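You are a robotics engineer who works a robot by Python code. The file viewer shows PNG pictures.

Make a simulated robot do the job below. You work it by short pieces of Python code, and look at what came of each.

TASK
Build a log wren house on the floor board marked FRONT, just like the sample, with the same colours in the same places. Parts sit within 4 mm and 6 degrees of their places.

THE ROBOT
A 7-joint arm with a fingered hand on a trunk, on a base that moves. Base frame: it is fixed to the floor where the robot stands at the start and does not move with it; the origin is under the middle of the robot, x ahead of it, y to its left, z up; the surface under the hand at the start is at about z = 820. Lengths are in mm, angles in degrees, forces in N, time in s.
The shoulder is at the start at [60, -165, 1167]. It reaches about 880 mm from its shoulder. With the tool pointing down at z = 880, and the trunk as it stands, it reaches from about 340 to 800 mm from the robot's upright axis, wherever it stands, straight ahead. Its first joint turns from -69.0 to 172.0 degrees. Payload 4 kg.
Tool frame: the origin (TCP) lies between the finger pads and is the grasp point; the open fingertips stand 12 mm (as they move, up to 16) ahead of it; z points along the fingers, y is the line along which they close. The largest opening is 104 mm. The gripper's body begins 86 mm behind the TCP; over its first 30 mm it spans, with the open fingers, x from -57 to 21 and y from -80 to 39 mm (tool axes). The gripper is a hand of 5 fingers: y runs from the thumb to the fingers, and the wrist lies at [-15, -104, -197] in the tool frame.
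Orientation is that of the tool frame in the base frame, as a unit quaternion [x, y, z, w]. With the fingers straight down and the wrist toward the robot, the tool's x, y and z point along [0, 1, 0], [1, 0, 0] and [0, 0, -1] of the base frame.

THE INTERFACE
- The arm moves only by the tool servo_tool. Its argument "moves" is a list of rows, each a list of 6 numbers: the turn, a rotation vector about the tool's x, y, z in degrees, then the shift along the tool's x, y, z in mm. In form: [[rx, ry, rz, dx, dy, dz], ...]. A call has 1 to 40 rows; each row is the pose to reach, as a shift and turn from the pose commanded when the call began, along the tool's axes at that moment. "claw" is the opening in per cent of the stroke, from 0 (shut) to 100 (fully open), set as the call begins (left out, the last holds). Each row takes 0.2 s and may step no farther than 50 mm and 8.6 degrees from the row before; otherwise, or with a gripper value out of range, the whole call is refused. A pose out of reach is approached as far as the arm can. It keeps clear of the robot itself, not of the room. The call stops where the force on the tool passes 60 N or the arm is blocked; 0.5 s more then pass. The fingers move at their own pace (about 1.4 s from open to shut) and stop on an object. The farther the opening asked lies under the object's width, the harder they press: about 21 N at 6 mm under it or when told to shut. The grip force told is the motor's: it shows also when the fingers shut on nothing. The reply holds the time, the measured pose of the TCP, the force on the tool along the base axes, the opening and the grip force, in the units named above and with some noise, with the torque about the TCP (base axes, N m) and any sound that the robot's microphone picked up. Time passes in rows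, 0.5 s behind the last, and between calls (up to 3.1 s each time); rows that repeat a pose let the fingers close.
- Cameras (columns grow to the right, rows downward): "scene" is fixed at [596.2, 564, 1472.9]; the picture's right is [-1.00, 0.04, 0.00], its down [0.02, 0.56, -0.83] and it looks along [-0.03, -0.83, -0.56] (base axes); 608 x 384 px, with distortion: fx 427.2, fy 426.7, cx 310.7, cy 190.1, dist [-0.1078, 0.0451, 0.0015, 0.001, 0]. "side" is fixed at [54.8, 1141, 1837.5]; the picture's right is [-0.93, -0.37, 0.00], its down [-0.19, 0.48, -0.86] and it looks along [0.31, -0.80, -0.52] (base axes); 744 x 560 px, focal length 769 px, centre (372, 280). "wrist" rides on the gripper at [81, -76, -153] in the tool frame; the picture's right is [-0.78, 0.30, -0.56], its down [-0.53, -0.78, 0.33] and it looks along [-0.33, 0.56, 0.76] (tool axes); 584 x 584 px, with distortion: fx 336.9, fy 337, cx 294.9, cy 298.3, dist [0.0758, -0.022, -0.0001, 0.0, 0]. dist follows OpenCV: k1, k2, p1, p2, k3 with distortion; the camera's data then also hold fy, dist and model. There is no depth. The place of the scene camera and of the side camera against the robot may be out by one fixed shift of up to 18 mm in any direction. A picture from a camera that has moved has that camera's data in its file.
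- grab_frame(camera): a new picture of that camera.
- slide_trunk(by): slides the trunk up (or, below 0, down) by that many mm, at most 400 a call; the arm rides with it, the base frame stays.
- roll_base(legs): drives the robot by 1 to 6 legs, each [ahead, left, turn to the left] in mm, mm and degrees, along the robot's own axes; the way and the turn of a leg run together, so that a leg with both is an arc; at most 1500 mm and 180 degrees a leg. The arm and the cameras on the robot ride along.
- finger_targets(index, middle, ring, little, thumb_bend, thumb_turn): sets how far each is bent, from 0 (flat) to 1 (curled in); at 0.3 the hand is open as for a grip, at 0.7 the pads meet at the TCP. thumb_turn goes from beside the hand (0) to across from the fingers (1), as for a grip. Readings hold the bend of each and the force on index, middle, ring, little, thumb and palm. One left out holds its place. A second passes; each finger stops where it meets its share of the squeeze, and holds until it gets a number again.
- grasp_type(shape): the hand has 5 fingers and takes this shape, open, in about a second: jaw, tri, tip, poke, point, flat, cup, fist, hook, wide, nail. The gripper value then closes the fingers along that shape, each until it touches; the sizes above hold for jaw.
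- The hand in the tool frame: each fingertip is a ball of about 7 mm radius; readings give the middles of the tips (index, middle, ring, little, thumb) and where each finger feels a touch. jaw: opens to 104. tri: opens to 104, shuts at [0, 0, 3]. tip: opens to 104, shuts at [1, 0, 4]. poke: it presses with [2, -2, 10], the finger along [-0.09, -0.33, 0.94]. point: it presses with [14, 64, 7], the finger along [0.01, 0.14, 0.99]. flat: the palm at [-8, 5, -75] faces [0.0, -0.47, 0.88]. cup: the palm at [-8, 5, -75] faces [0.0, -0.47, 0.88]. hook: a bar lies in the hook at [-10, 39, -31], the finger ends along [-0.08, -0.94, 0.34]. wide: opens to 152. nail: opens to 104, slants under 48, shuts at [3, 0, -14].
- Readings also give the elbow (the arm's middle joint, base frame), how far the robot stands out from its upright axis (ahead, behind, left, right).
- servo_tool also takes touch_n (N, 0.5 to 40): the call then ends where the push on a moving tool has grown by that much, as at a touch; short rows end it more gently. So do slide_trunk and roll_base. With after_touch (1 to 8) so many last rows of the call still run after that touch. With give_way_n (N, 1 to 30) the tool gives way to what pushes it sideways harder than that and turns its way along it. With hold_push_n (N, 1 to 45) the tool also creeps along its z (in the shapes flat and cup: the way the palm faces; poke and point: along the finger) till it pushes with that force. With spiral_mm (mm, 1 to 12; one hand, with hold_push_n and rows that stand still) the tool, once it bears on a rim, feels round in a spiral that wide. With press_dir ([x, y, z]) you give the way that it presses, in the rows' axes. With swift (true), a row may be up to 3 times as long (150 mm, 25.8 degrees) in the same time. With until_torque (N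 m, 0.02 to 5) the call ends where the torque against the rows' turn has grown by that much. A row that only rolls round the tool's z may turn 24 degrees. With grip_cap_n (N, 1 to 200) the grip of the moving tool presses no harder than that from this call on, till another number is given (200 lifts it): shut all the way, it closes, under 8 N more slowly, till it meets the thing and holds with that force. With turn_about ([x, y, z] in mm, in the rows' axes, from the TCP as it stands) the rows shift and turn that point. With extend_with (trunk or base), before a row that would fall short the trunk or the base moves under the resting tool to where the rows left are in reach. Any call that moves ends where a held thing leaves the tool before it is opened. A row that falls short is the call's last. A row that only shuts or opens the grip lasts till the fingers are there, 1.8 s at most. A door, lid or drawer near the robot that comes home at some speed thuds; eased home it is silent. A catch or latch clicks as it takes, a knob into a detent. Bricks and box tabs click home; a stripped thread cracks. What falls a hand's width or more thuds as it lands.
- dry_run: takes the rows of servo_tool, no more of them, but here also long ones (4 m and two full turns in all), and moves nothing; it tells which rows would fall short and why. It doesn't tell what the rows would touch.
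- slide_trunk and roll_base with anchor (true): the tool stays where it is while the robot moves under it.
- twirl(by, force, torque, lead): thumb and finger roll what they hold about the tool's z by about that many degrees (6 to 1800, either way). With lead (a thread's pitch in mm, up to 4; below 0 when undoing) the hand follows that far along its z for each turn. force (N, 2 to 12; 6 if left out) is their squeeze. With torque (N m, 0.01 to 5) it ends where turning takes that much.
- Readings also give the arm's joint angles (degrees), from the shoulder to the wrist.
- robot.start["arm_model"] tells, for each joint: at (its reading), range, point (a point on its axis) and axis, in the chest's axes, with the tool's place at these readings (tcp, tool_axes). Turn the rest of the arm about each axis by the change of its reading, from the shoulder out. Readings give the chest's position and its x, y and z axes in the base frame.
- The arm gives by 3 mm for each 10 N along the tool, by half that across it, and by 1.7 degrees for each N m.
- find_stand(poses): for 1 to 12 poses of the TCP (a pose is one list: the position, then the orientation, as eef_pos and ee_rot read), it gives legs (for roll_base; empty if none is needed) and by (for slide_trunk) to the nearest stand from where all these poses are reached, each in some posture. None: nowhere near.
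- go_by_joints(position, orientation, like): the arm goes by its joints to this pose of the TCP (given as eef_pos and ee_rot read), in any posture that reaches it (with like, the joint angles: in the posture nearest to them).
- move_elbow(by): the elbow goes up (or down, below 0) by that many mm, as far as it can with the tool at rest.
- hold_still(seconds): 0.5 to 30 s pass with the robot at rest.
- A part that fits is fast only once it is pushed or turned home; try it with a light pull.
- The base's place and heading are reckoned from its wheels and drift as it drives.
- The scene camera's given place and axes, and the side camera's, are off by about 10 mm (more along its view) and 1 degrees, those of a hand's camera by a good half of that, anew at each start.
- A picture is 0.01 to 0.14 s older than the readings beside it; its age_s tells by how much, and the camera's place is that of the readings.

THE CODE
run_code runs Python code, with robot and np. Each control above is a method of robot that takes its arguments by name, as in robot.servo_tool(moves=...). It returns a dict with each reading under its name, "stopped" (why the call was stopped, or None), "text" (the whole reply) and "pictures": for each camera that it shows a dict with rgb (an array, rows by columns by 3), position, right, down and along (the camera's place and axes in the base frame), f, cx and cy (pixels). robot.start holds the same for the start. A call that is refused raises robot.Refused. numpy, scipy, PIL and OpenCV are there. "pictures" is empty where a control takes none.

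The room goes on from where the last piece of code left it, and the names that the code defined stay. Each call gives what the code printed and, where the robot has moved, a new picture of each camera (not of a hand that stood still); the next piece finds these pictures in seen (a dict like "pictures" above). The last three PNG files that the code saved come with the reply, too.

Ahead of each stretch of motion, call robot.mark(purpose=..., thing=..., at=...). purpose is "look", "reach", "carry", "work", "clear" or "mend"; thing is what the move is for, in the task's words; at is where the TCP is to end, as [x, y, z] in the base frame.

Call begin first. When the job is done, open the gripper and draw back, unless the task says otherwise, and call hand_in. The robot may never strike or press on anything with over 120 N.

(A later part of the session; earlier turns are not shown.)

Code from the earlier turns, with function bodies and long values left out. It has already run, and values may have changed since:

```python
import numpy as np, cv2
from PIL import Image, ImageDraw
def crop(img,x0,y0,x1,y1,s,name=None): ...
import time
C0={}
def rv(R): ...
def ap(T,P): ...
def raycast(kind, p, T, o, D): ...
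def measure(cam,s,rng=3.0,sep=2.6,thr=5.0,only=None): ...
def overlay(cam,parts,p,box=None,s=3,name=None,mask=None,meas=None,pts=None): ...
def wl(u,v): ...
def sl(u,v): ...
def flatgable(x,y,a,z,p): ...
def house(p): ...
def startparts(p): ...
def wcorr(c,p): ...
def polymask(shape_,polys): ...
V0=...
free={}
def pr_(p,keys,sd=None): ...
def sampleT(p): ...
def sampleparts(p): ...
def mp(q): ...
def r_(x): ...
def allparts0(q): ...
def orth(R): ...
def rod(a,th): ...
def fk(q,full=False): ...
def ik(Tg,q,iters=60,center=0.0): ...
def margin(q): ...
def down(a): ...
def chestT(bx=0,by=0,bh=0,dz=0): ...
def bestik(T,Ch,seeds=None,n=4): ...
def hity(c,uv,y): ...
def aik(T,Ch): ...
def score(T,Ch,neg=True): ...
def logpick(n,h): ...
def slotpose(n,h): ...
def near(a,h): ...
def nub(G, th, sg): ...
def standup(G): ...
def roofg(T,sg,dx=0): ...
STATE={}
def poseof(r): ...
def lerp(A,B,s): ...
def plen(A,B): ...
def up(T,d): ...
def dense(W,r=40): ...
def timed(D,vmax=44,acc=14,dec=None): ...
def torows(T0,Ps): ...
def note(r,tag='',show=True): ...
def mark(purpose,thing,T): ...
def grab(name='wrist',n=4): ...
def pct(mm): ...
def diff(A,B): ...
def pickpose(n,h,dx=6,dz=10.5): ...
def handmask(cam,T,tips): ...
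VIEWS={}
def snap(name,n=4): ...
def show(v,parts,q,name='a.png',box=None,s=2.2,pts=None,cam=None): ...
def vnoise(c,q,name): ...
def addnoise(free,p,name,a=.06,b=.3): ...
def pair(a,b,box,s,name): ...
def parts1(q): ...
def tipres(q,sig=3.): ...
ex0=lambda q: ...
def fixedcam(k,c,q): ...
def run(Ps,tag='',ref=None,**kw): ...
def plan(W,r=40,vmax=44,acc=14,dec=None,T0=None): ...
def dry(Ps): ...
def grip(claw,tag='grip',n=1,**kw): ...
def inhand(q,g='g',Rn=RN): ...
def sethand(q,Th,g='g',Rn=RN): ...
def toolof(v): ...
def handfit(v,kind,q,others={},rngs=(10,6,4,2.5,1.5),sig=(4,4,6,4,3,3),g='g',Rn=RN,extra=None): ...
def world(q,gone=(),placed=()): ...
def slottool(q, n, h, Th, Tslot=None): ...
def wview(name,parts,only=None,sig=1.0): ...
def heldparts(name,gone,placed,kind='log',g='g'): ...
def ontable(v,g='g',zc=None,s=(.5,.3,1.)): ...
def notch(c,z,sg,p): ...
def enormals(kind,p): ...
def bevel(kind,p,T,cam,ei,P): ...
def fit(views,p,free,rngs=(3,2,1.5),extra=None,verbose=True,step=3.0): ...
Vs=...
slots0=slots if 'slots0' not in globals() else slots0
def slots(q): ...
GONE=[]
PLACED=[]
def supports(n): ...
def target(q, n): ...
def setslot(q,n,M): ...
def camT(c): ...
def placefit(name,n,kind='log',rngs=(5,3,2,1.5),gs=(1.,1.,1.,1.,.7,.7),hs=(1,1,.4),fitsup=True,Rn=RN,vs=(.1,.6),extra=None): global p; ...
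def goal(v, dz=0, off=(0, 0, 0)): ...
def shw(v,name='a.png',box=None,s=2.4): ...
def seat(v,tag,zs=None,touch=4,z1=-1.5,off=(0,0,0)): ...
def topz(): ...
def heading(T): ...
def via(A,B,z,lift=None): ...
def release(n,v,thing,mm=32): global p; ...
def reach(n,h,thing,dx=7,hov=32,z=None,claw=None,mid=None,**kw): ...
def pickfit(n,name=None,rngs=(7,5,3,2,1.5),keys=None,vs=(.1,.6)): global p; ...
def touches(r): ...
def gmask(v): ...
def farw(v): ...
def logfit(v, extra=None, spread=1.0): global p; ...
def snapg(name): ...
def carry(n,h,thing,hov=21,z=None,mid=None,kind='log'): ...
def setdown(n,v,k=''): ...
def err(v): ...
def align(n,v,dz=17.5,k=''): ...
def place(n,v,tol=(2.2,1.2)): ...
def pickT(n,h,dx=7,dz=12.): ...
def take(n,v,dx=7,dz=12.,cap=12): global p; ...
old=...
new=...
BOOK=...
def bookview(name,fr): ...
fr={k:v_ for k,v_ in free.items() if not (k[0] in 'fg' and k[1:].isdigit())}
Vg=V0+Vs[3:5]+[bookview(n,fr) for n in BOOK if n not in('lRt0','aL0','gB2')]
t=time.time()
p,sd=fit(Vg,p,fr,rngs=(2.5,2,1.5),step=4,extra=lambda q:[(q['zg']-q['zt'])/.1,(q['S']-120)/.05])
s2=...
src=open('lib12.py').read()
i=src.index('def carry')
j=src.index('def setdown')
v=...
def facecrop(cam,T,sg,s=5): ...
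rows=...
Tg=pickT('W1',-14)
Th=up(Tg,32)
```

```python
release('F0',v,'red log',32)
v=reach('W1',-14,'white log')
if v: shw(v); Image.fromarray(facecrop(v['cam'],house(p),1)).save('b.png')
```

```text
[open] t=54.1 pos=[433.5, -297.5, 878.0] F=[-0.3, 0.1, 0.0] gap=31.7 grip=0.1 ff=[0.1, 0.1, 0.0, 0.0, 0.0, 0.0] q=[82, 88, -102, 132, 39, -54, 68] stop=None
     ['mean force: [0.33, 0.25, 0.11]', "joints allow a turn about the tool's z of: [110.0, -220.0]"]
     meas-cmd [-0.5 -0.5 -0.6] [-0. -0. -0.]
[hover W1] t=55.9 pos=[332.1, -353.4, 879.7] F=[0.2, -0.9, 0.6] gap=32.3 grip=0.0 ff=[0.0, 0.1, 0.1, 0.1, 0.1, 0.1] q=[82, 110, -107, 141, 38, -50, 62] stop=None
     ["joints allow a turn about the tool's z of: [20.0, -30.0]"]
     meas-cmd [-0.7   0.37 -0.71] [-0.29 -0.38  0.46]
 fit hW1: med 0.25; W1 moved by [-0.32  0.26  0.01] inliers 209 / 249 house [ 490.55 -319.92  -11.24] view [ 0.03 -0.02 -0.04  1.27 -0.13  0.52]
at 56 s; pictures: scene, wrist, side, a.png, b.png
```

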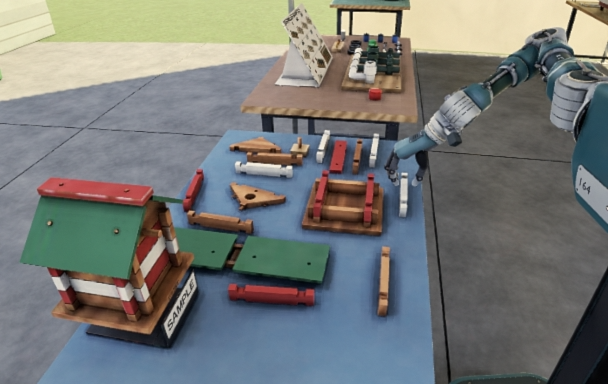

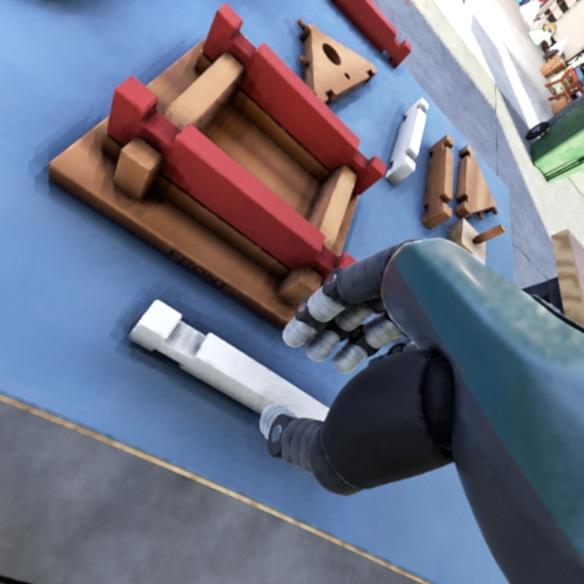

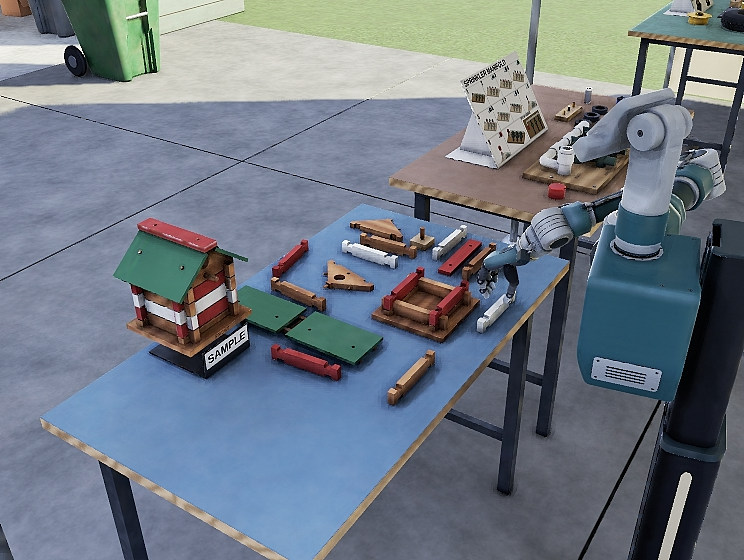

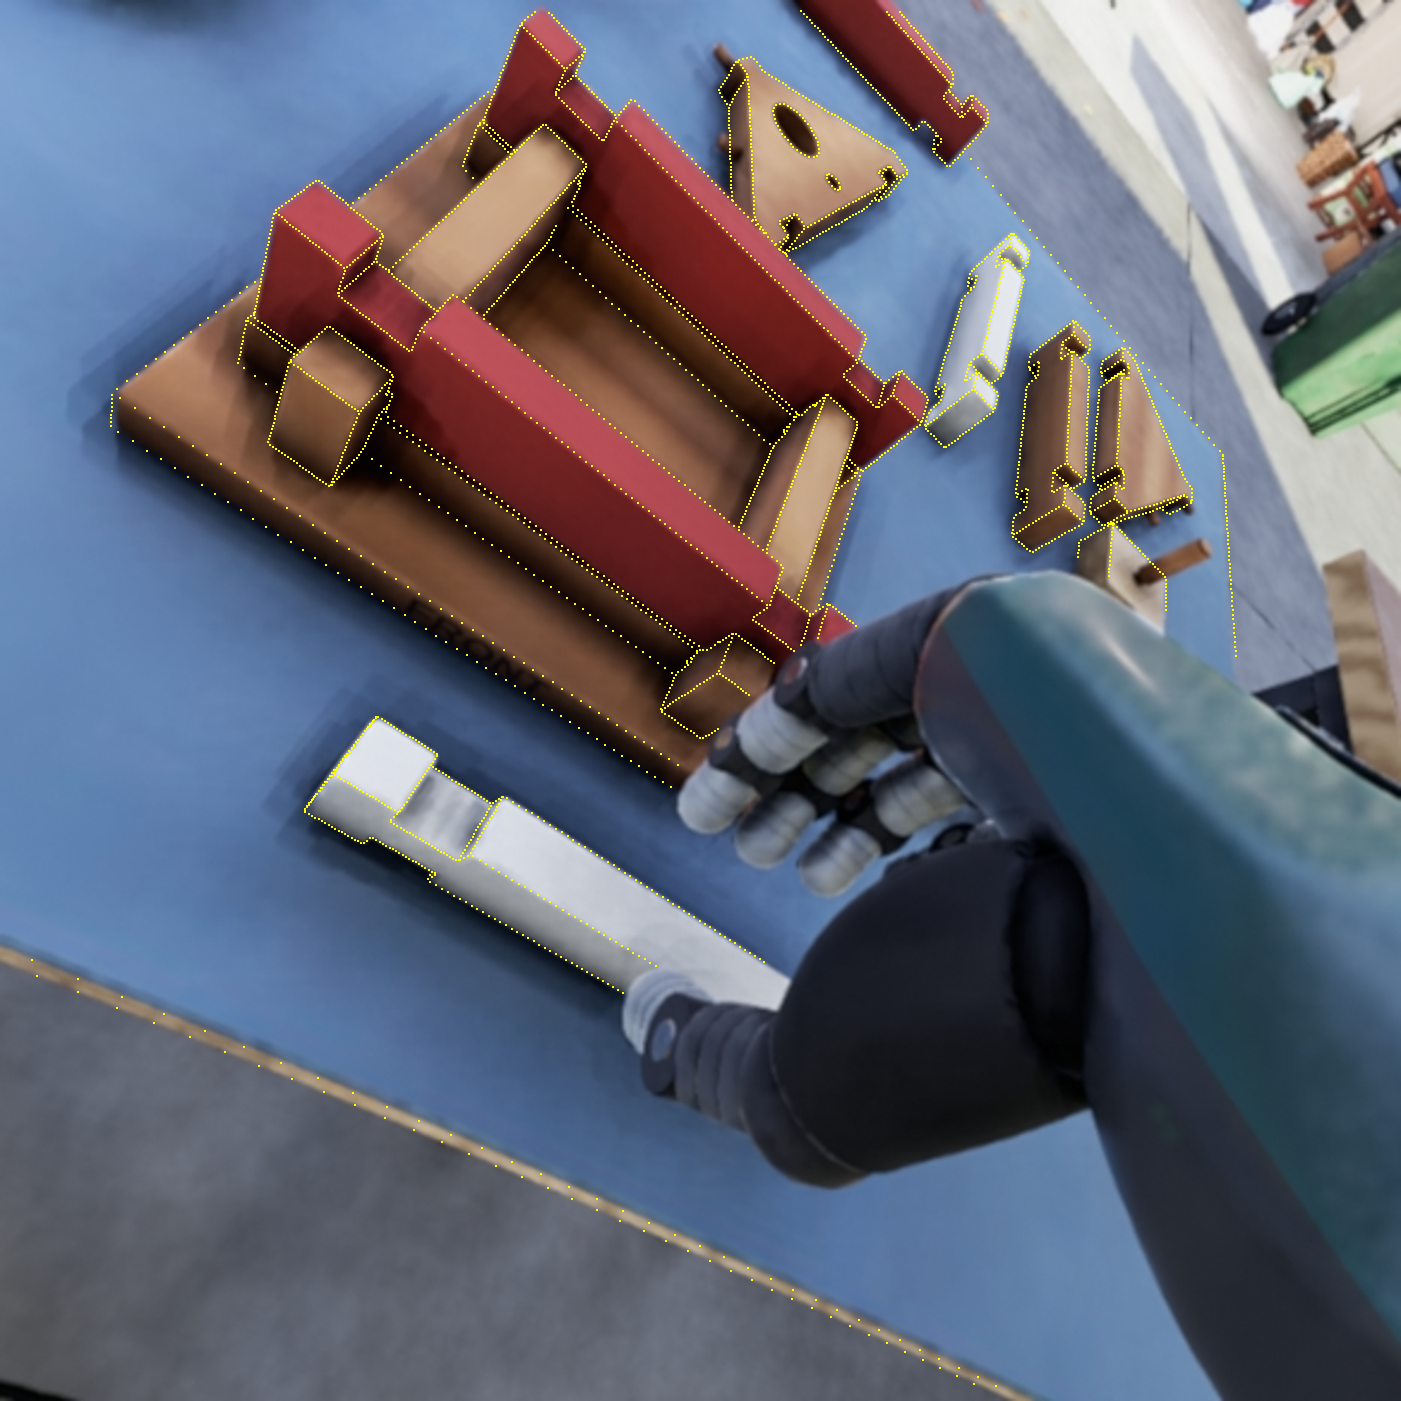

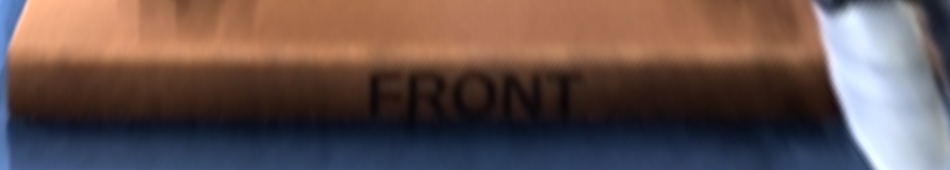

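```python
w=take('W1',v)
v=carry('L1',80,'white log')
if v:
    shw(v,'b.png',s=1.8)
    if v['hin']>.6:
        v=place('L1',v); shw(v,s=1.8)
```

```text
[down W1] t=57.0 pos=[333.5, -355.3, 850.2] F=[-0.3, 0.1, 0.1] gap=32.3 grip=0.1 ff=[0.1, 0.0, 0.0, 0.1, 0.0, 0.0] q=[81, 107, -112, 138, 31, -48, 68] stop=None
     ["joints allow a turn about the tool's z of: [100.0, -30.0]"]
     meas-cmd [ 0.53 -1.25  0.28] [-0.17 -0.19  0.33]
[grip] t=58.6 pos=[333.3, -355.3, 850.6] F=[-0.2, 0.1, 0.3] gap=9.8 grip=12.3 ff=[7.4, 2.1, 2.3, 0.0, 11.8, 0.0] q=[81, 107, -112, 138, 31, -48, 68] stop=None
     ['mean force: [-0.19, 0.06, 0.27]', 'touch: [[5.8, 6.2, 4.2], [-11.7, 4.2, 3.1], [-26.9, 2.8, 1.3], -, [-0.5, -10.7, 3.4]]', "joints allow a turn about the tool's z of: [100.0, -30.0]"]
     meas-cmd [ 0.33 -1.25  0.68] [-0.17 -0.19  0.24]
  in hand [-1.04  0.3   5.23 -6.71 -3.24 12.24] inl 238 / 267 touch yaw 2.7 y -3.8
[hover L1] t=62.6 pos=[496.1, -258.2, 913.2] F=[0.4, 0.0, -0.5] gap=7.5 grip=12.4 ff=[7.2, 2.4, 2.1, 0.0, 11.6, 0.0] q=[80, 68, -86, 94, 118, -68, -67] stop=None
     ['touch: [[5.7, 4.7, 4.1], [-11.1, 4.4, 4.0], [-27.2, 3.2, 0.6], -, [-0.9, -10.4, 3.4]]', "joints allow a turn about the tool's z of: [200.0, -130.0]"]
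     meas-cmd [ 0.19 -0.22 -1.21] [-0.21 -0.13  0.29]
  in hand [-0.33  0.12  4.01 -7.56 -3.82 12.49] inl 239 / 268 touch yaw 4.7 y -3.7
 fit hL1: med 0.24 n 861 house-inl 0.79; g [-0.31  0.18  4.01 -7.53 -3.82 12.53] house [ 490.81 -319.8   -11.21] view [ 0.03 -0.03 -0.12 -0.05 -0.33  0.31]
   part - target (house frame): pos [ 0.97 -0.39 18.86] rot [-0.96 -0.22  1.48]
[align L1] t=64.3 pos=[494.8, -256.1, 912.2] F=[-0.3, 0.2, 0.0] gap=7.7 grip=12.0 ff=[7.6, 2.3, 2.6, 0.0, 12.4, 0.0] q=[79, 69, -86, 95, 119, -67, -66] stop=None
     ['touch: [[4.8, 5.5, 3.3], [-10.2, 3.3, 3.8], [-27.1, 3.5, 1.4], -, [0.7, -12.1, 4.2]]', "joints allow a turn about the tool's z of: [200.0, -130.0]"]
     meas-cmd [-0.37  1.33 -0.94] [-0.15 -0.    0.28]
 fit aL1: med 0.21 n 899 house-inl 0.77; g [ 0.12  0.53  3.58 -7.1  -3.65 12.59] house [ 490.83 -319.74  -11.18] view [-0.05 -0.08 -0.06  0.77 -0.05 -0.12]
   part - target (house frame): pos [-1.42  0.01 17.14] rot [-0.35  0.44  0.29]
[seat L1] t=66.3 pos=[495.8, -256.8, 896.7] F=[0.8, -0.6, 0.9] gap=7.4 grip=12.0 ff=[7.2, 1.8, 2.3, 0.0, 11.7, 0.0] q=[77, 69, -86, 94, 118, -64, -67] stop=stopped in row 6: the force on the tool changed by as much as was asked; the commanded pose now lies on the row's line, as far along as the tool got
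     ['touch: [[6.7, 5.1, 4.1], [-10.7, 4.0, 4.8], [-26.8, 2.8, -0.5], -, [-0.2, -10.3, 2.6]]', "joints allow a turn about the tool's z of: [200.0, -130.0]", "stopped in row 6: the force on the tool changed by as much as was asked; the commanded pose now lies on the row's line, as far along as the tool got"]
 fit sL1: med 0.23 n 904 house-inl 0.78; g [-0.82  0.82  4.26 -6.84 -3.82 12.61] house [ 491.05 -319.42  -11.17] view [-0.05 -0.   -0.08 -0.11 -0.8  -0.76]
   part - target (house frame): pos [-0.24 -0.63  1.72] rot [ 0.67  0.34 -0.61]
SEATED
at 66 s; pictures: scene, wrist, side, b.png, a.png
```

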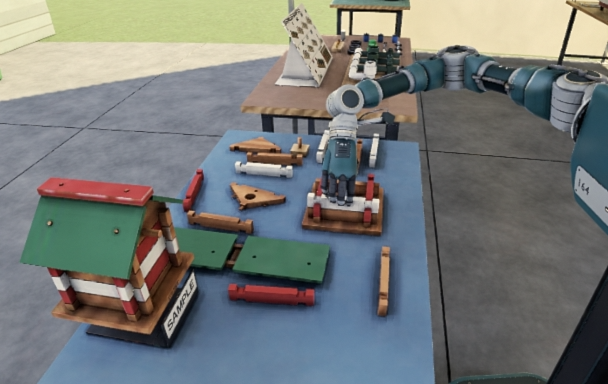

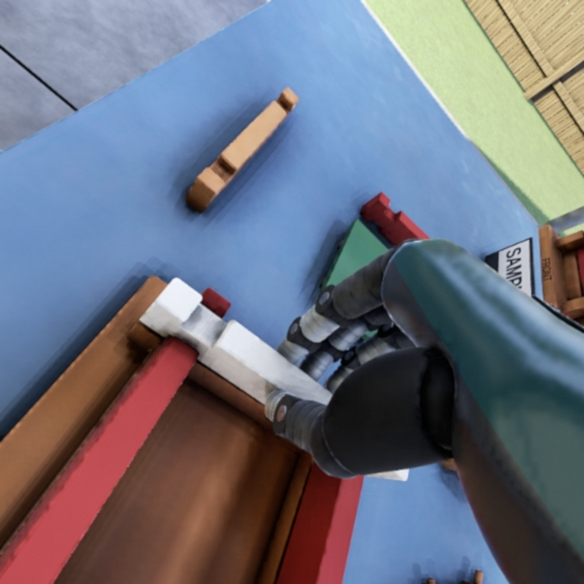

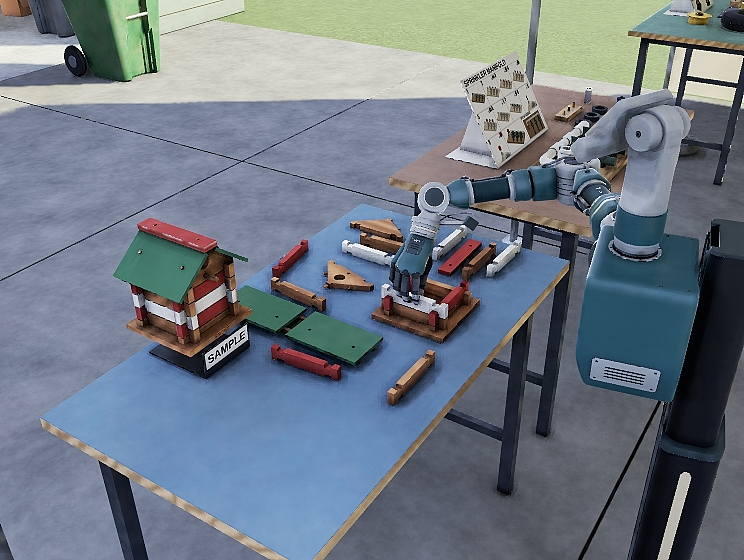

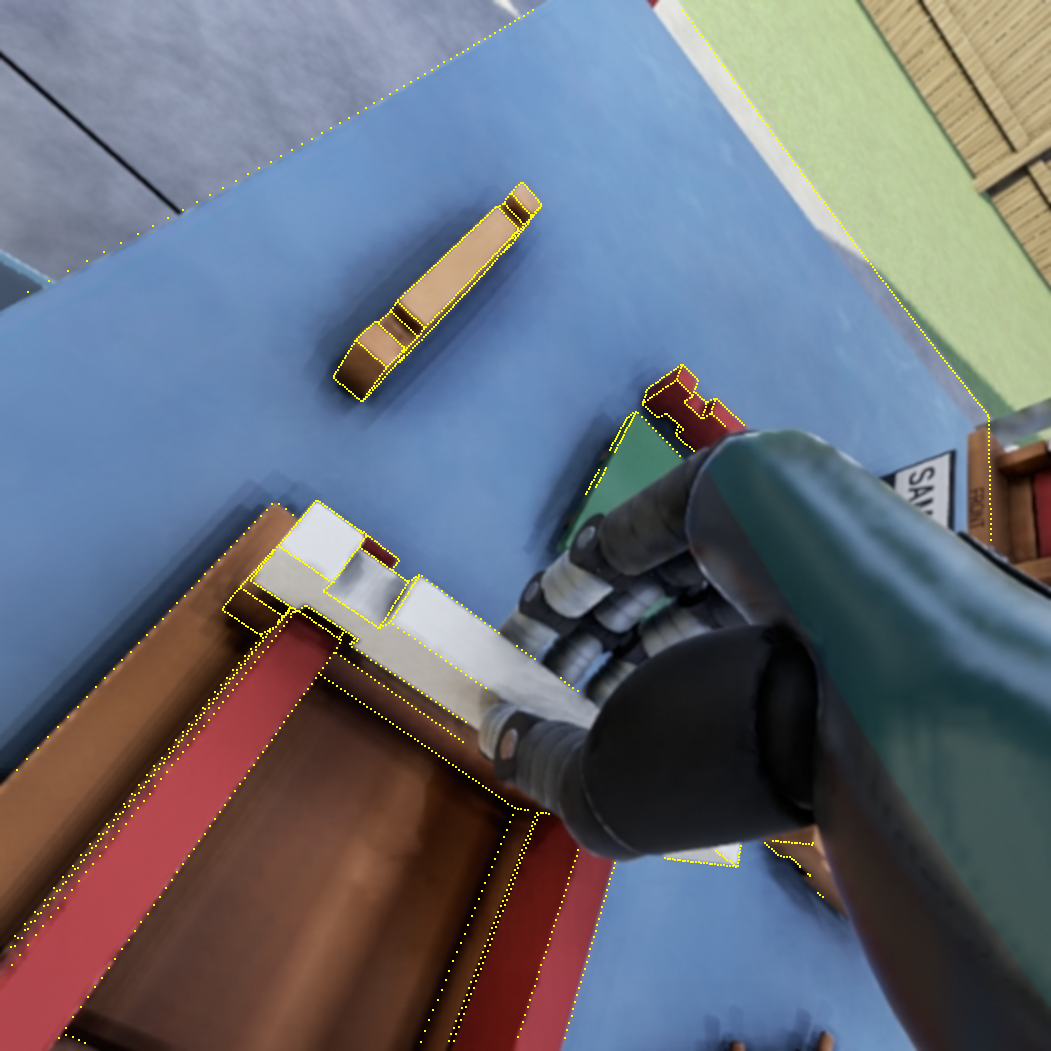

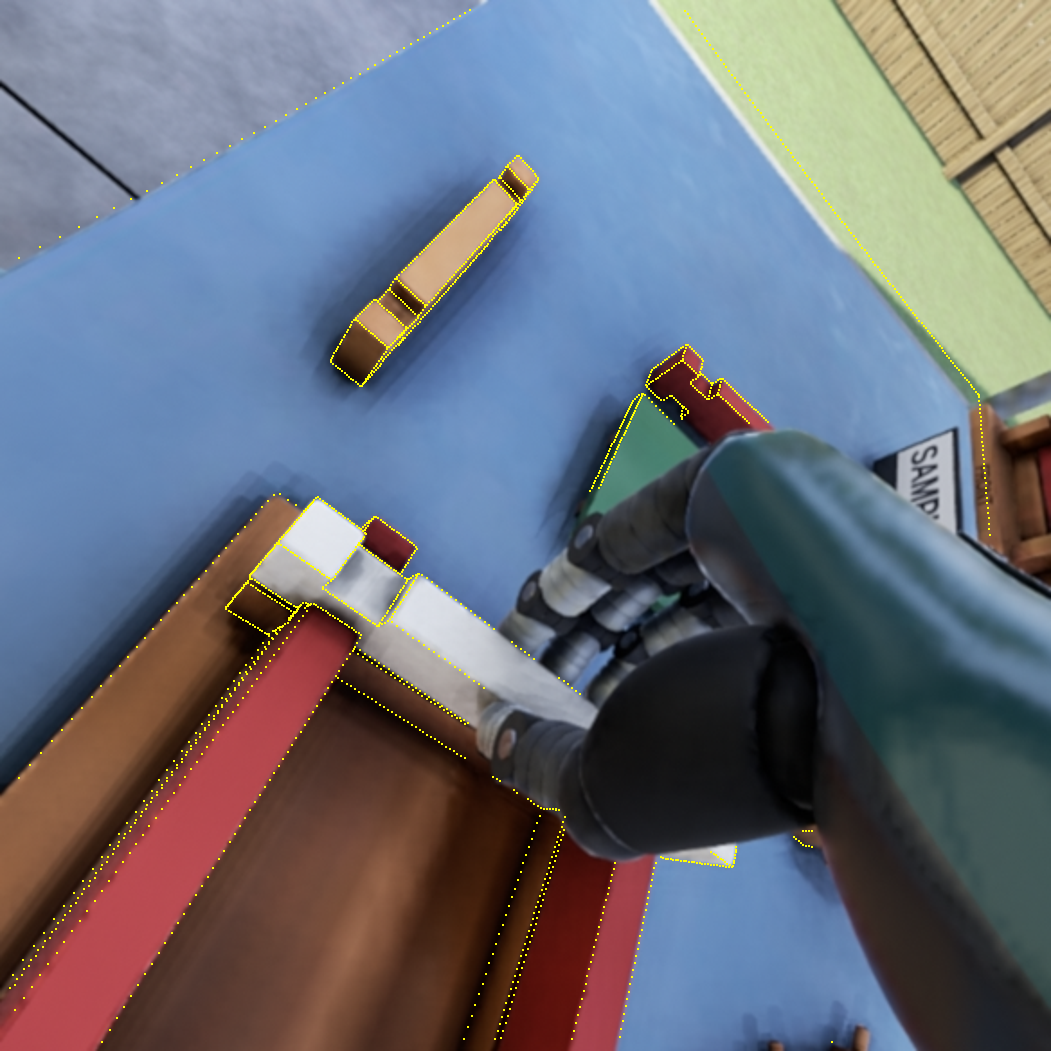

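```python
def refine(nv=7,quiet=False):
    global p
    names=list(BOOK)[-nv:]; fr={}
    for k,s in zip('xya',(1.5,1.5,.5)): fr['h'+k]=(None,s)
    for n in PLACED:
        if n+'_x' in p:
            old=n not in PLACED[-4:]
            for k,s in zip('xyaz',(.7,.7,.5,1)): fr[f'{n}_{k}']=(None,s*(.4 if old else 1))
    Vr=[bookview(n,fr) for n in names]
    p,sd=fit(Vr,p,fr,rngs=(2.5,1.5),step=3.5,verbose=False)
    if not quiet: print(' house',np.array([p['hx'],p['hy'],p['ha']]),{n:[round(float(p[f'{n}_{k}']),2) for k in 'xyza'] for n in PLACED[-5:] if n+'_x' in p})
release('L1',v,'white log',32)
v=reach('W2',-12,'white log'); refine()
if v and v['ok']:
    shw(v,'b.png',s=1.8)
    w=take('W2',v)
    v=carry('Rt1',80,'white log')
    if v: shw(v,s=2.2)
elif v: shw(v)
```

```text
[open] t=67.9 pos=[495.9, -257.1, 895.9] F=[0.2, 0.0, -0.5] gap=30.3 grip=0.2 ff=[0.1, 0.0, 0.1, 0.0, 0.0, 0.1] q=[77, 69, -86, 94, 118, -64, -67] stop=None
     ['mean force: [0.01, -0.09, 0.17]', "joints allow a turn about the tool's z of: [200.0, -130.0]"]
     meas-cmd [ 0.1 -0.3 -0.8] [0. 0. 0.]
[hover W2] t=71.6 pos=[369.4, -599.8, 877.4] F=[-0.1, -0.6, -0.2] gap=30.8 grip=0.1 ff=[0.1, 0.0, 0.0, 0.0, 0.0, 0.0] q=[70, 108, -92, 93, 101, -31, -9] stop=None
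     ["joints allow a turn about the tool's z of: [0.0, -150.0]"]
     meas-cmd [-0.16 -0.1  -3.01] [ 0.31 -0.19  0.42]
 fit hW2: med 0.19; W2 moved by [ 1.87 -0.25 -1.88] inliers 197 / 225 house [ 491.03 -319.62  -11.19] view [-0.03 -0.09 -0.09  0.24 -0.01  1.42]
 house [ 490.72 -319.84  -11.22] {'Rt0': [0.25, -0.64, 0.64, -0.07], 'L0': [0.02, -0.7, 0.63, -0.07], 'K0': [0.34, -0.95, 0.56, 0.52], 'F0': [0.32, -1.06, 0.35, 0.02], 'L1': [-0.1, -1.47, 1.72, -0.69]}
[down W2] t=73.1 pos=[371.7, -600.9, 849.6] F=[-0.8, 0.9, 3.4] gap=30.8 grip=0.1 ff=[0.0, 3.1, 0.1, 0.0, 0.0, 0.0] q=[67, 106, -95, 93, 98, -25, -4] stop=None
     ['touch: [-, [-10.5, 40.9, 0.7], -, -, -]', "joints allow a turn about the tool's z of: [0.0, 0.0]"]
     meas-cmd [ 0.39 -0.12 -1.17] [ 0.26 -0.58  0.22]
[grip] t=75.1 pos=[371.4, -600.9, 848.8] F=[-0.3, -0.8, -0.4] gap=10.3 grip=12.3 ff=[6.8, 4.0, 1.2, 0.0, 11.8, 0.1] q=[67, 105, -95, 92, 98, -26, -4] stop=None
     ['mean force: [-0.03, -0.02, 0.57]', 'touch: [[6.8, 7.6, 3.9], [-11.9, 5.5, 4.3], [-25.7, 3.9, 0.3], -, [0.5, -8.4, 2.0]]', "joints allow a turn about the tool's z of: [0.0, 0.0]"]
     meas-cmd [ 0.09 -0.12 -1.97] [ 0.31 -0.1   0.21]
  in hand [ 0.28 -0.05  7.91 -6.53 -1.68 11.94] inl 237 / 263 touch yaw 8.9 y -1.7
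[hover Rt1] t=79.9 pos=[472.3, -378.8, 913.6] F=[0.3, 0.0, -0.6] gap=8.9 grip=12.1 ff=[6.1, 4.3, 1.7, 0.0, 12.2, 0.0] q=[76, 76, -82, 81, 125, -80, -87] stop=None
     ['touch: [[6.6, 7.9, 3.8], [-11.0, 5.7, 4.1], [-27.0, 4.5, 0.6], -, [-1.3, -9.5, 3.2]]', "joints allow a turn about the tool's z of: [230.0, -100.0]"]
     meas-cmd [-0.72 -0.99 -0.62] [0.18 0.09 0.05]
  in hand [-0.84  1.08  6.37 -7.13 -1.91 11.69] inl 259 / 293 touch yaw 3.5 y -2.0
 fit hRt1: med 0.22 n 1271 house-inl 0.79; g [-0.71  0.69  6.46 -7.32 -1.89 11.59] house [ 490.76 -320.    -11.23] view [ 0.02 -0.08 -0.06  0.99  0.86  0.07]
   part - target (house frame): pos [ 0.91 -0.84 20.17] rot [1.11 1.01 1.64]
at 80 s; pictures: scene, wrist, side, b.png, a.png
```

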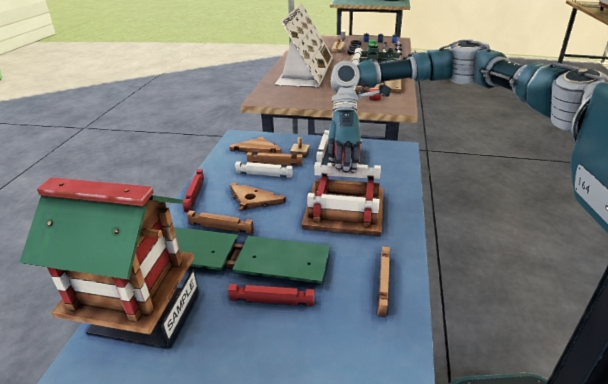

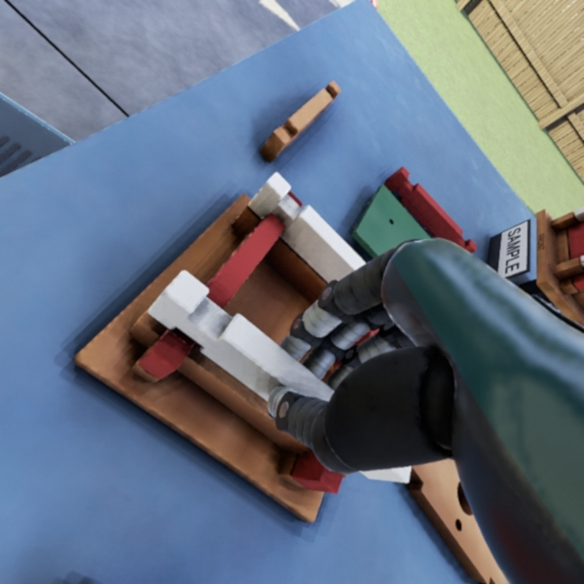

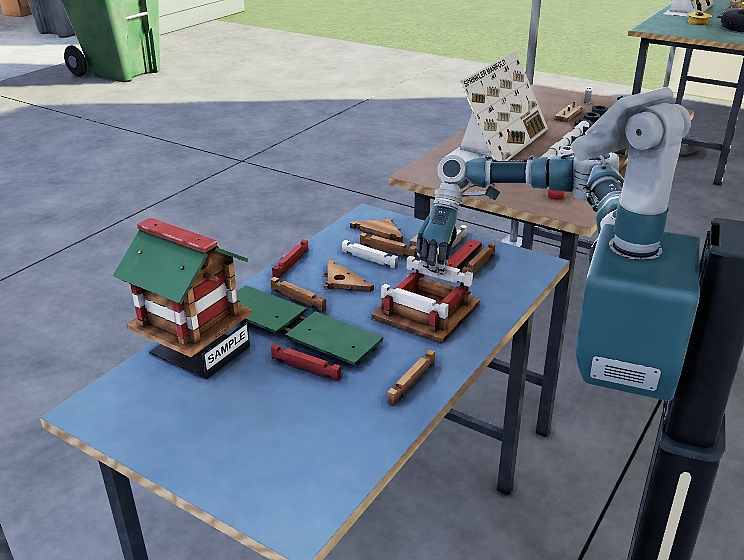

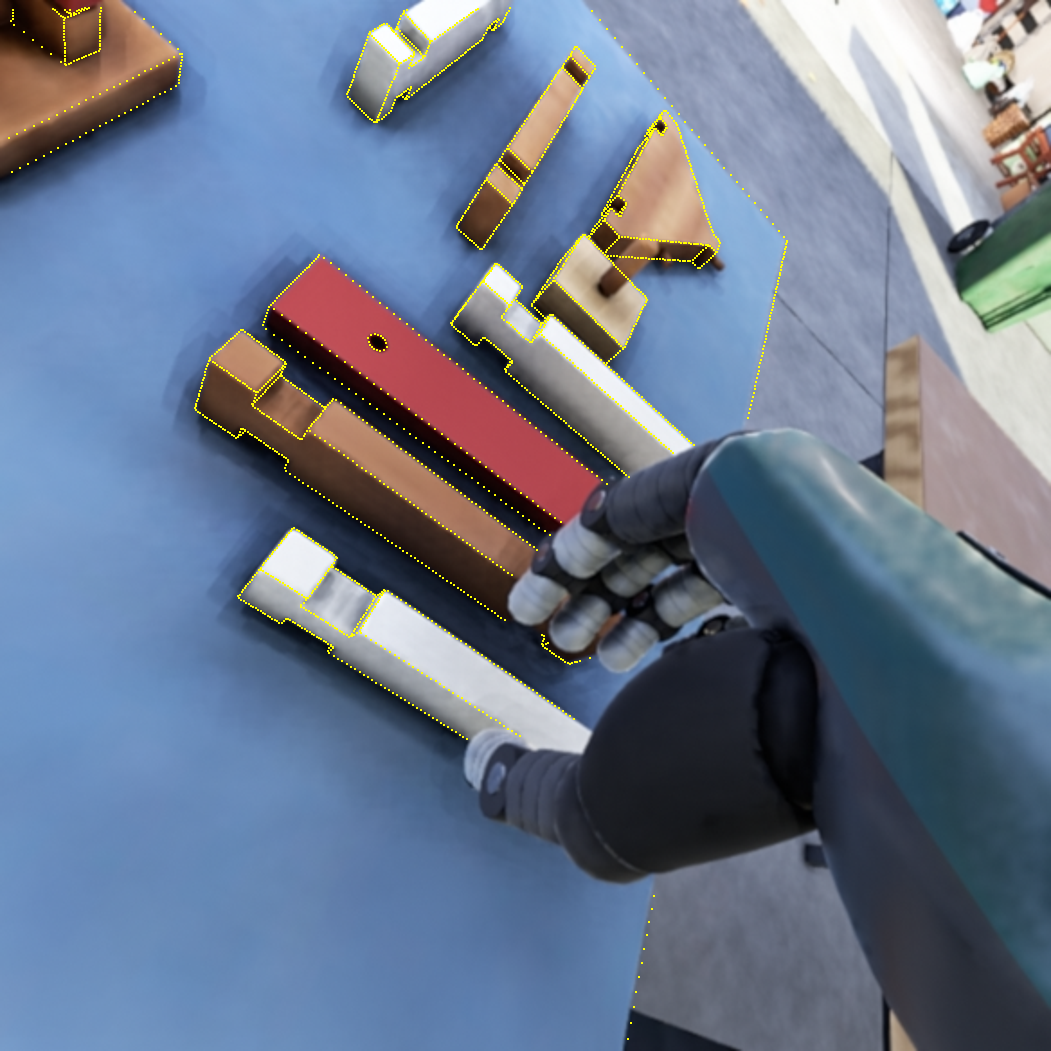

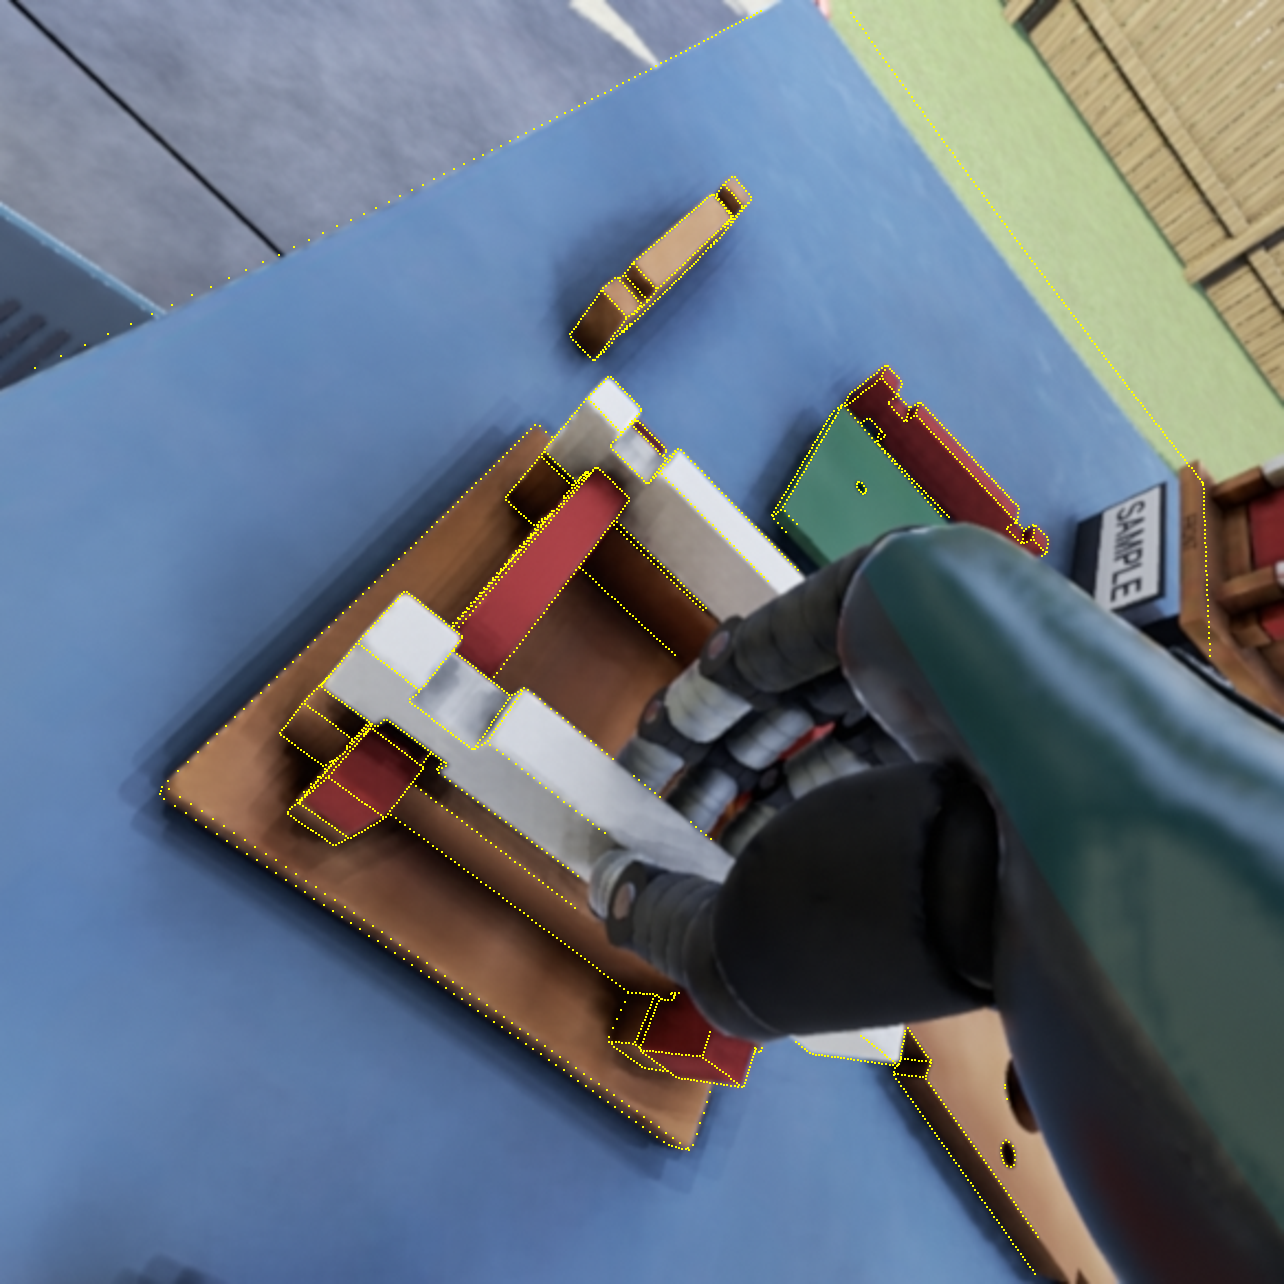

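```python
def seat(v,tag,zs=None,touch=4,z1=-.8,off=(0,0,0)):
    z=v['M'][2,3]-v['Tt'][2,3]
    if zs is None:
        a=max(min(z-1.,19),min(z-1,17.5)); zs=[a,a-2]+list(np.linspace(a-2,z1,int(np.ceil((a-2-z1)/4))+1)[1:])
    return run([goal(v,a,off) for a in zs],tag,touch_n=touch)
def place(n,v,tol=(2.5,2.)):
    e,a=err(v)
    if np.hypot(*e[:2])>tol[0] or abs(a[2])>tol[1] or e[2]>24: v=align(n,v)
    v=setdown(n,v); e,a=err(v); v['seated']=abs(e[2])<2.5 and max(abs(a))<2.5; print('SEATED' if v['seated'] else 'NOT SEATED'); return v
v=place('Rt1',v); shw(v,'b.png',s=1.8)
if v['seated']:
    release('Rt1',v,'white log',30)
    v=reach('W3',-12,'white log'); refine()
    if v: shw(v,s=2)
```

```text
[seat Rt1] t=82.1 pos=[472.2, -377.6, 896.2] F=[-0.8, -0.4, 0.7] gap=9.0 grip=12.0 ff=[6.1, 4.2, 1.8, 0.1, 12.4, 0.0] q=[74, 76, -82, 83, 124, -76, -86] stop=stopped in row 7: the force on the tool changed by as much as was asked; the commanded pose now lies on the row's line, as far along as the tool got
     ['touch: [[6.5, 8.3, 4.5], [-10.8, 6.5, 4.6], [-27.0, 3.2, 1.0], -, [-1.0, -9.0, 3.5]]', "joints allow a turn about the tool's z of: [220.0, -110.0]", "stopped in row 7: the force on the tool changed by as much as was asked; the commanded pose now lies on the row's line, as far along as the tool got"]
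 fit sRt1: med 0.22 n 1314 house-inl 0.78; g [-1.07  1.2   6.36 -7.2  -1.88 11.61] house [ 490.83 -319.98  -11.24] view [ 0.03 -0.07 -0.03  0.11 -0.12 -0.55]
   part - target (house frame): pos [ 0.1  -0.18  1.98] rot [0.22 0.29 0.26]
SEATED
[open] t=83.7 pos=[472.2, -377.7, 895.9] F=[-0.1, 0.0, 0.0] gap=28.7 grip=0.0 ff=[0.0, 0.0, 0.1, 0.0, 0.1, 0.0] q=[74, 76, -82, 83, 124, -76, -86] stop=None
     ['mean force: [-0.07, -0.11, 0.24]', "joints allow a turn about the tool's z of: [220.0, -110.0]"]
     meas-cmd [ 0.  -0.1 -0.3] [-0.01 -0.11  0.  ]
[hover W3] t=88.2 pos=[530.8, -633.5, 878.6] F=[0.1, 0.4, -0.6] gap=28.9 grip=0.1 ff=[0.1, 0.0, 0.0, 0.0, 0.0, 0.0] q=[72, 80, -85, 60, 102, -41, -14] stop=None
     ["joints allow a turn about the tool's z of: [120.0, -30.0]"]
     meas-cmd [ 2.31  1.86 -1.81] [-0.18 -0.15  0.51]
 fit hW3: med 0.27; W3 moved by [-0.42  0.47  0.01] inliers 191 / 221 house [ 490.83 -319.98  -11.24] view [ 0.01  0.11 -0.1   0.3  -0.69 -0.2 ]
 house [ 490.81 -320.03  -11.24] {'L0': [0.06, -0.45, 0.77, -0.04], 'K0': [0.61, -1.02, 0.45, 0.54], 'F0': [0.36, 0.07, 0.57, 0.1], 'L1': [-0.11, -1.65, 1.88, -0.4], 'Rt1': [1.09, -0.85, 1.98, -0.12]}
at 88 s; pictures: scene, wrist, side, b.png, a.png
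```

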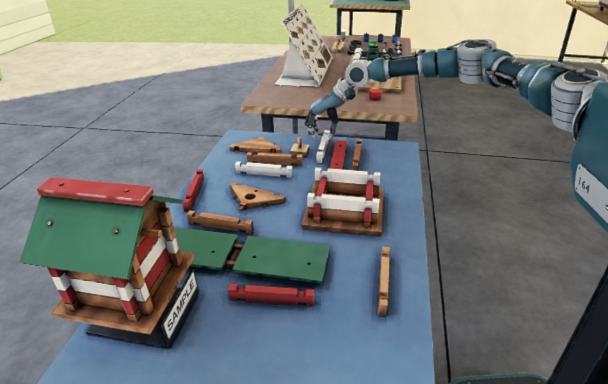

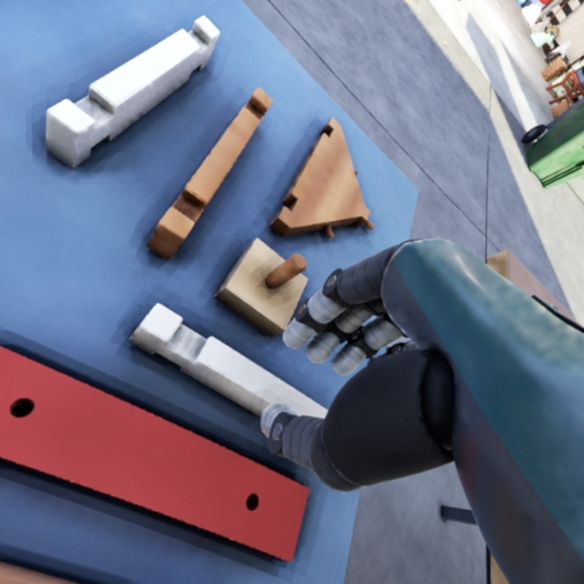

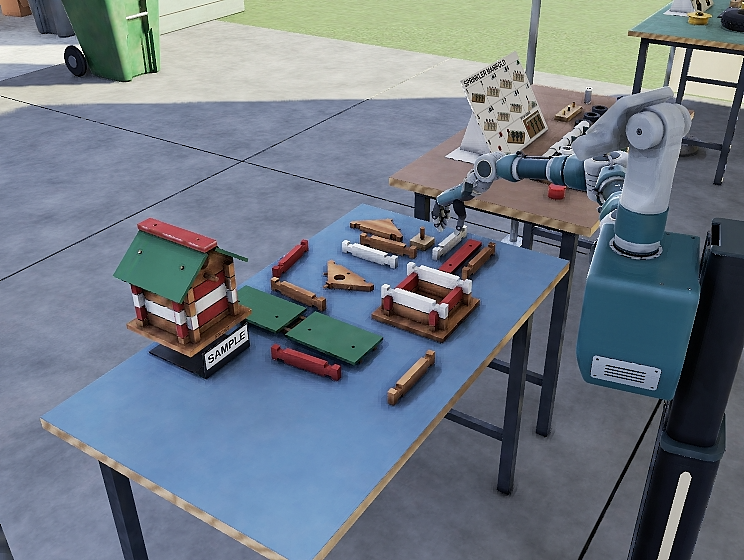

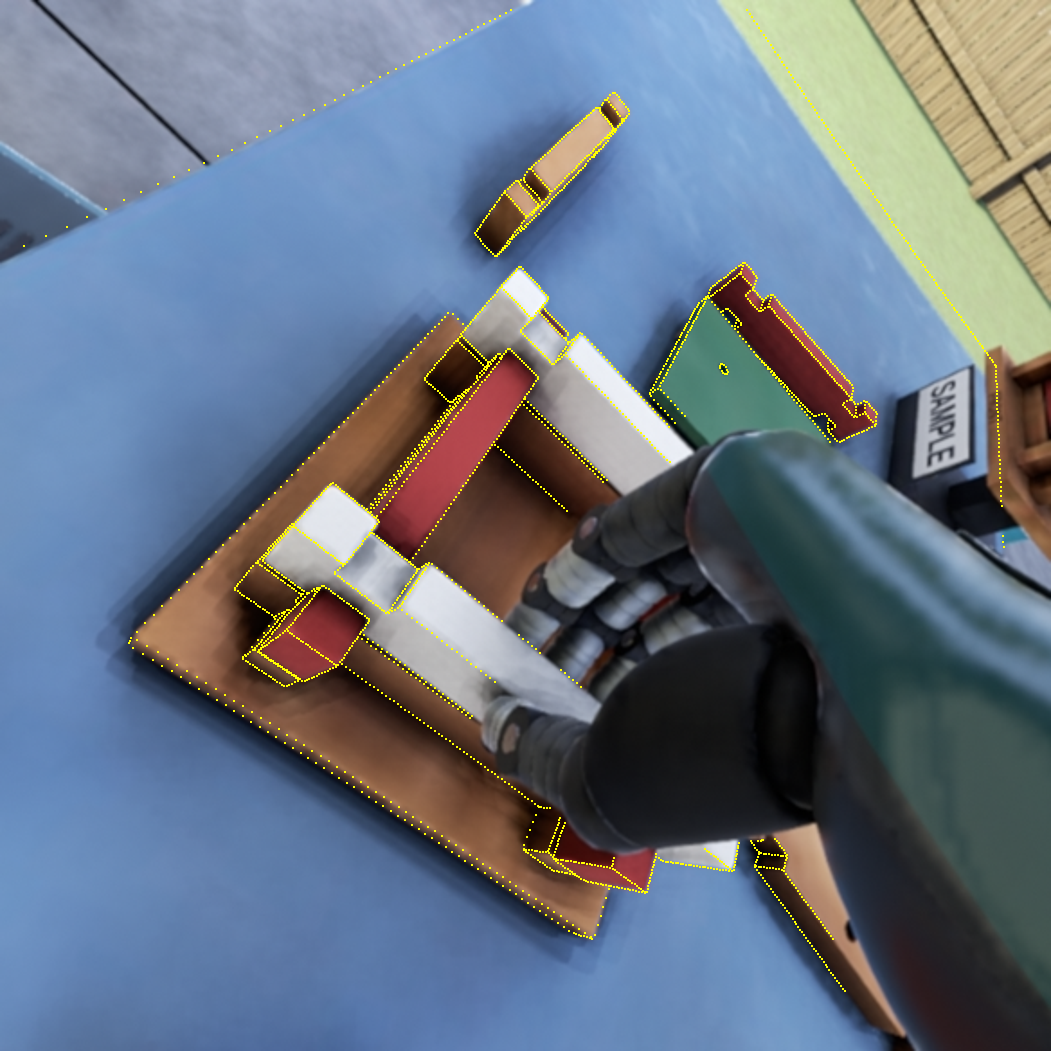

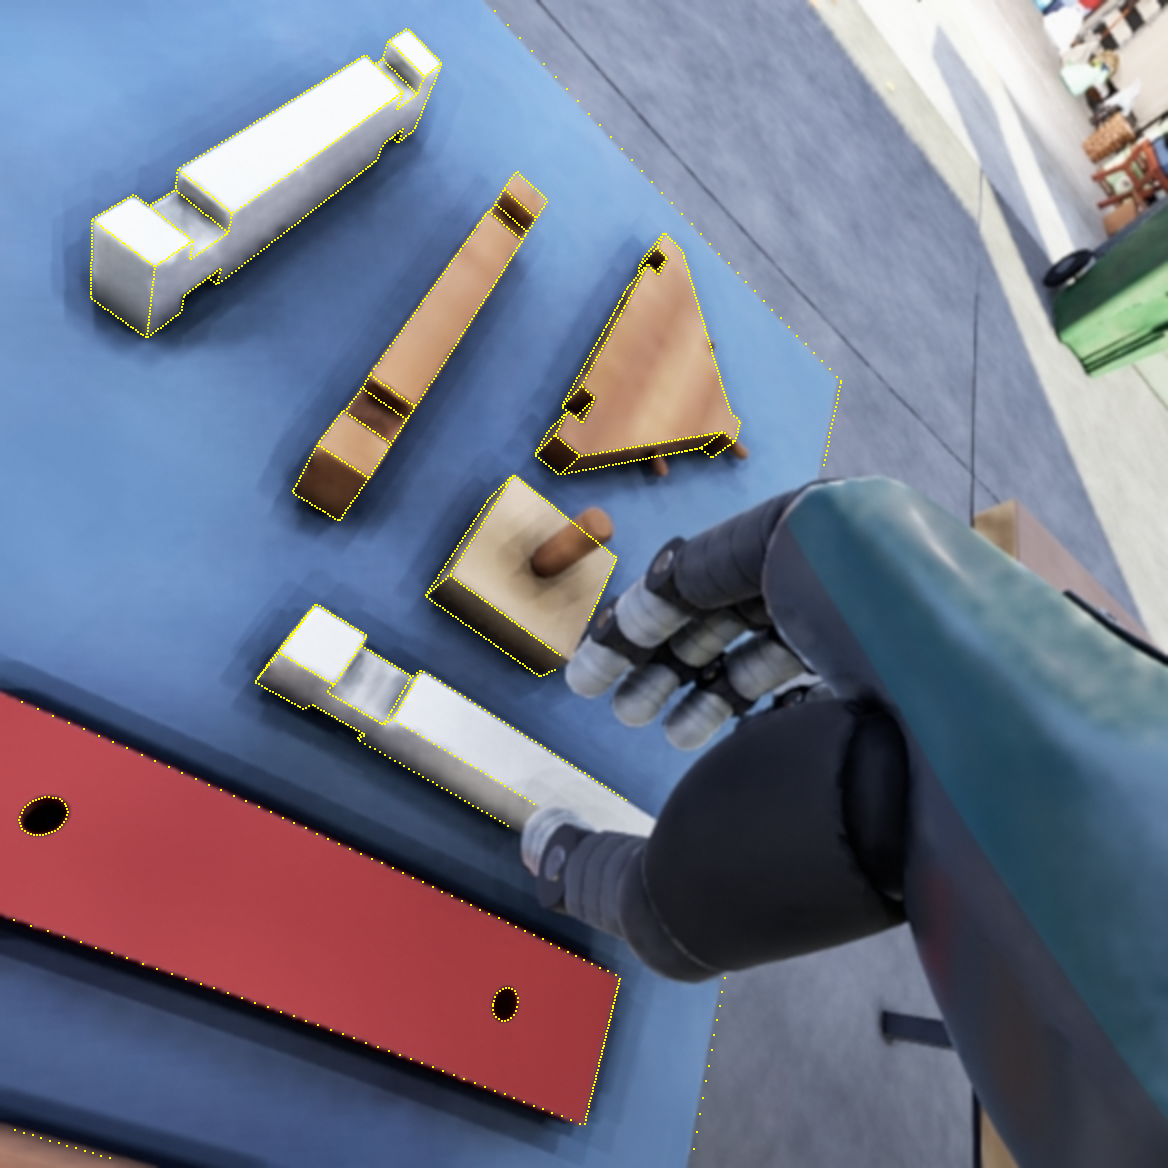

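```python
def fixedviews(parts,cs,only=None):
    return [dict(cam=(lambda q,k=k,c=c:fixedcam(k,c,q)),parts=parts,gb=g,sep=sp,only=only) for k,c,g,sp in zip(['scene','side'],cs,['gb1','gb2'],[2.2,2.0])]
def sampleparts(q):
    T=sampleT(q); return {'s_'+k:(kd,T@up(t,q.get('sz_'+k,0))) for k,(kd,t) in slots0(q).items()}
cs=[grab('scene',4),grab('side',4)]
q=dict(p); fr={k:(None,3) for k in ['sx','sy','sz','sa']}
for n in slots0(p):
    if n not in('floor','sillF','sillB'): q['sz_'+n]=0.; fr['sz_'+n]=(0,3)
q,sd=fit(fixedviews(sampleparts,[C0['scene'],C0['side']]),q,fr,rngs=(2,1.5,1.2),step=1.5,verbose=False); pr_(q,list(fr),sd)
fr={f'{n}_z':(None,3) for n in PLACED}
q2,sd=fit(fixedviews(lambda q:world(q,GONE,PLACED),cs),p,fr,rngs=(2,1.5,1.2),step=1.5,verbose=False); pr_(q2,list(fr),sd)
A=crop(cs[0].img,295,160,395,240,8); B=crop(cs[1].img,365,255,490,345,7)
im=Image.new('RGB',(1700,640)); im.paste(A,(0,0)); im.paste(B,(810,0)); im.save('a.png')
A=crop(VIEWS['sRt1']['c'].img,110,160,330,400,4); B=crop(VIEWS['hW1']['c'].img,40,40,260,280,4)
im=Image.new('RGB',(1770,960)); im.paste(A,(0,0)); im.paste(B,(890,0)); im.save('b.png')
```

```text
sx=929.82±0.27, sy=-2.67±0.38, sz=904.50±0.43, sa=-11.91±0.07, sz_L0=1.34±0.43, sz_Rt0=0.94±1.14, sz_L1=0.49±0.37, sz_Rt1=0.59±0.72, sz_L2=-1.96±0.42, sz_Rt2=-1.60±0.89, sz_L3=0.52±2.61, sz_Rt3=0.76±0.80, sz_F0=2.63±0.60, sz_K0=-1.10±1.04, sz_F1=0.45±0.36, sz_K1=0.38±1.25, sz_F2=-1.83±0.40, sz_K2=-1.34±0.85, sz_GF=0.64±1.51, sz_GB=0.00±3.00, sz_RR=0.93±0.37, sz_RL=0.52±0.28, sz_CAP=0.55±0.28
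Rt0_z=3.11±0.46, L0_z=-0.08±0.85, K0_z=0.51±0.60, F0_z=1.11±0.55, L1_z=0.24±0.30, Rt1_z=0.67±0.27
at 88 s; pictures: a.png, b.png
```

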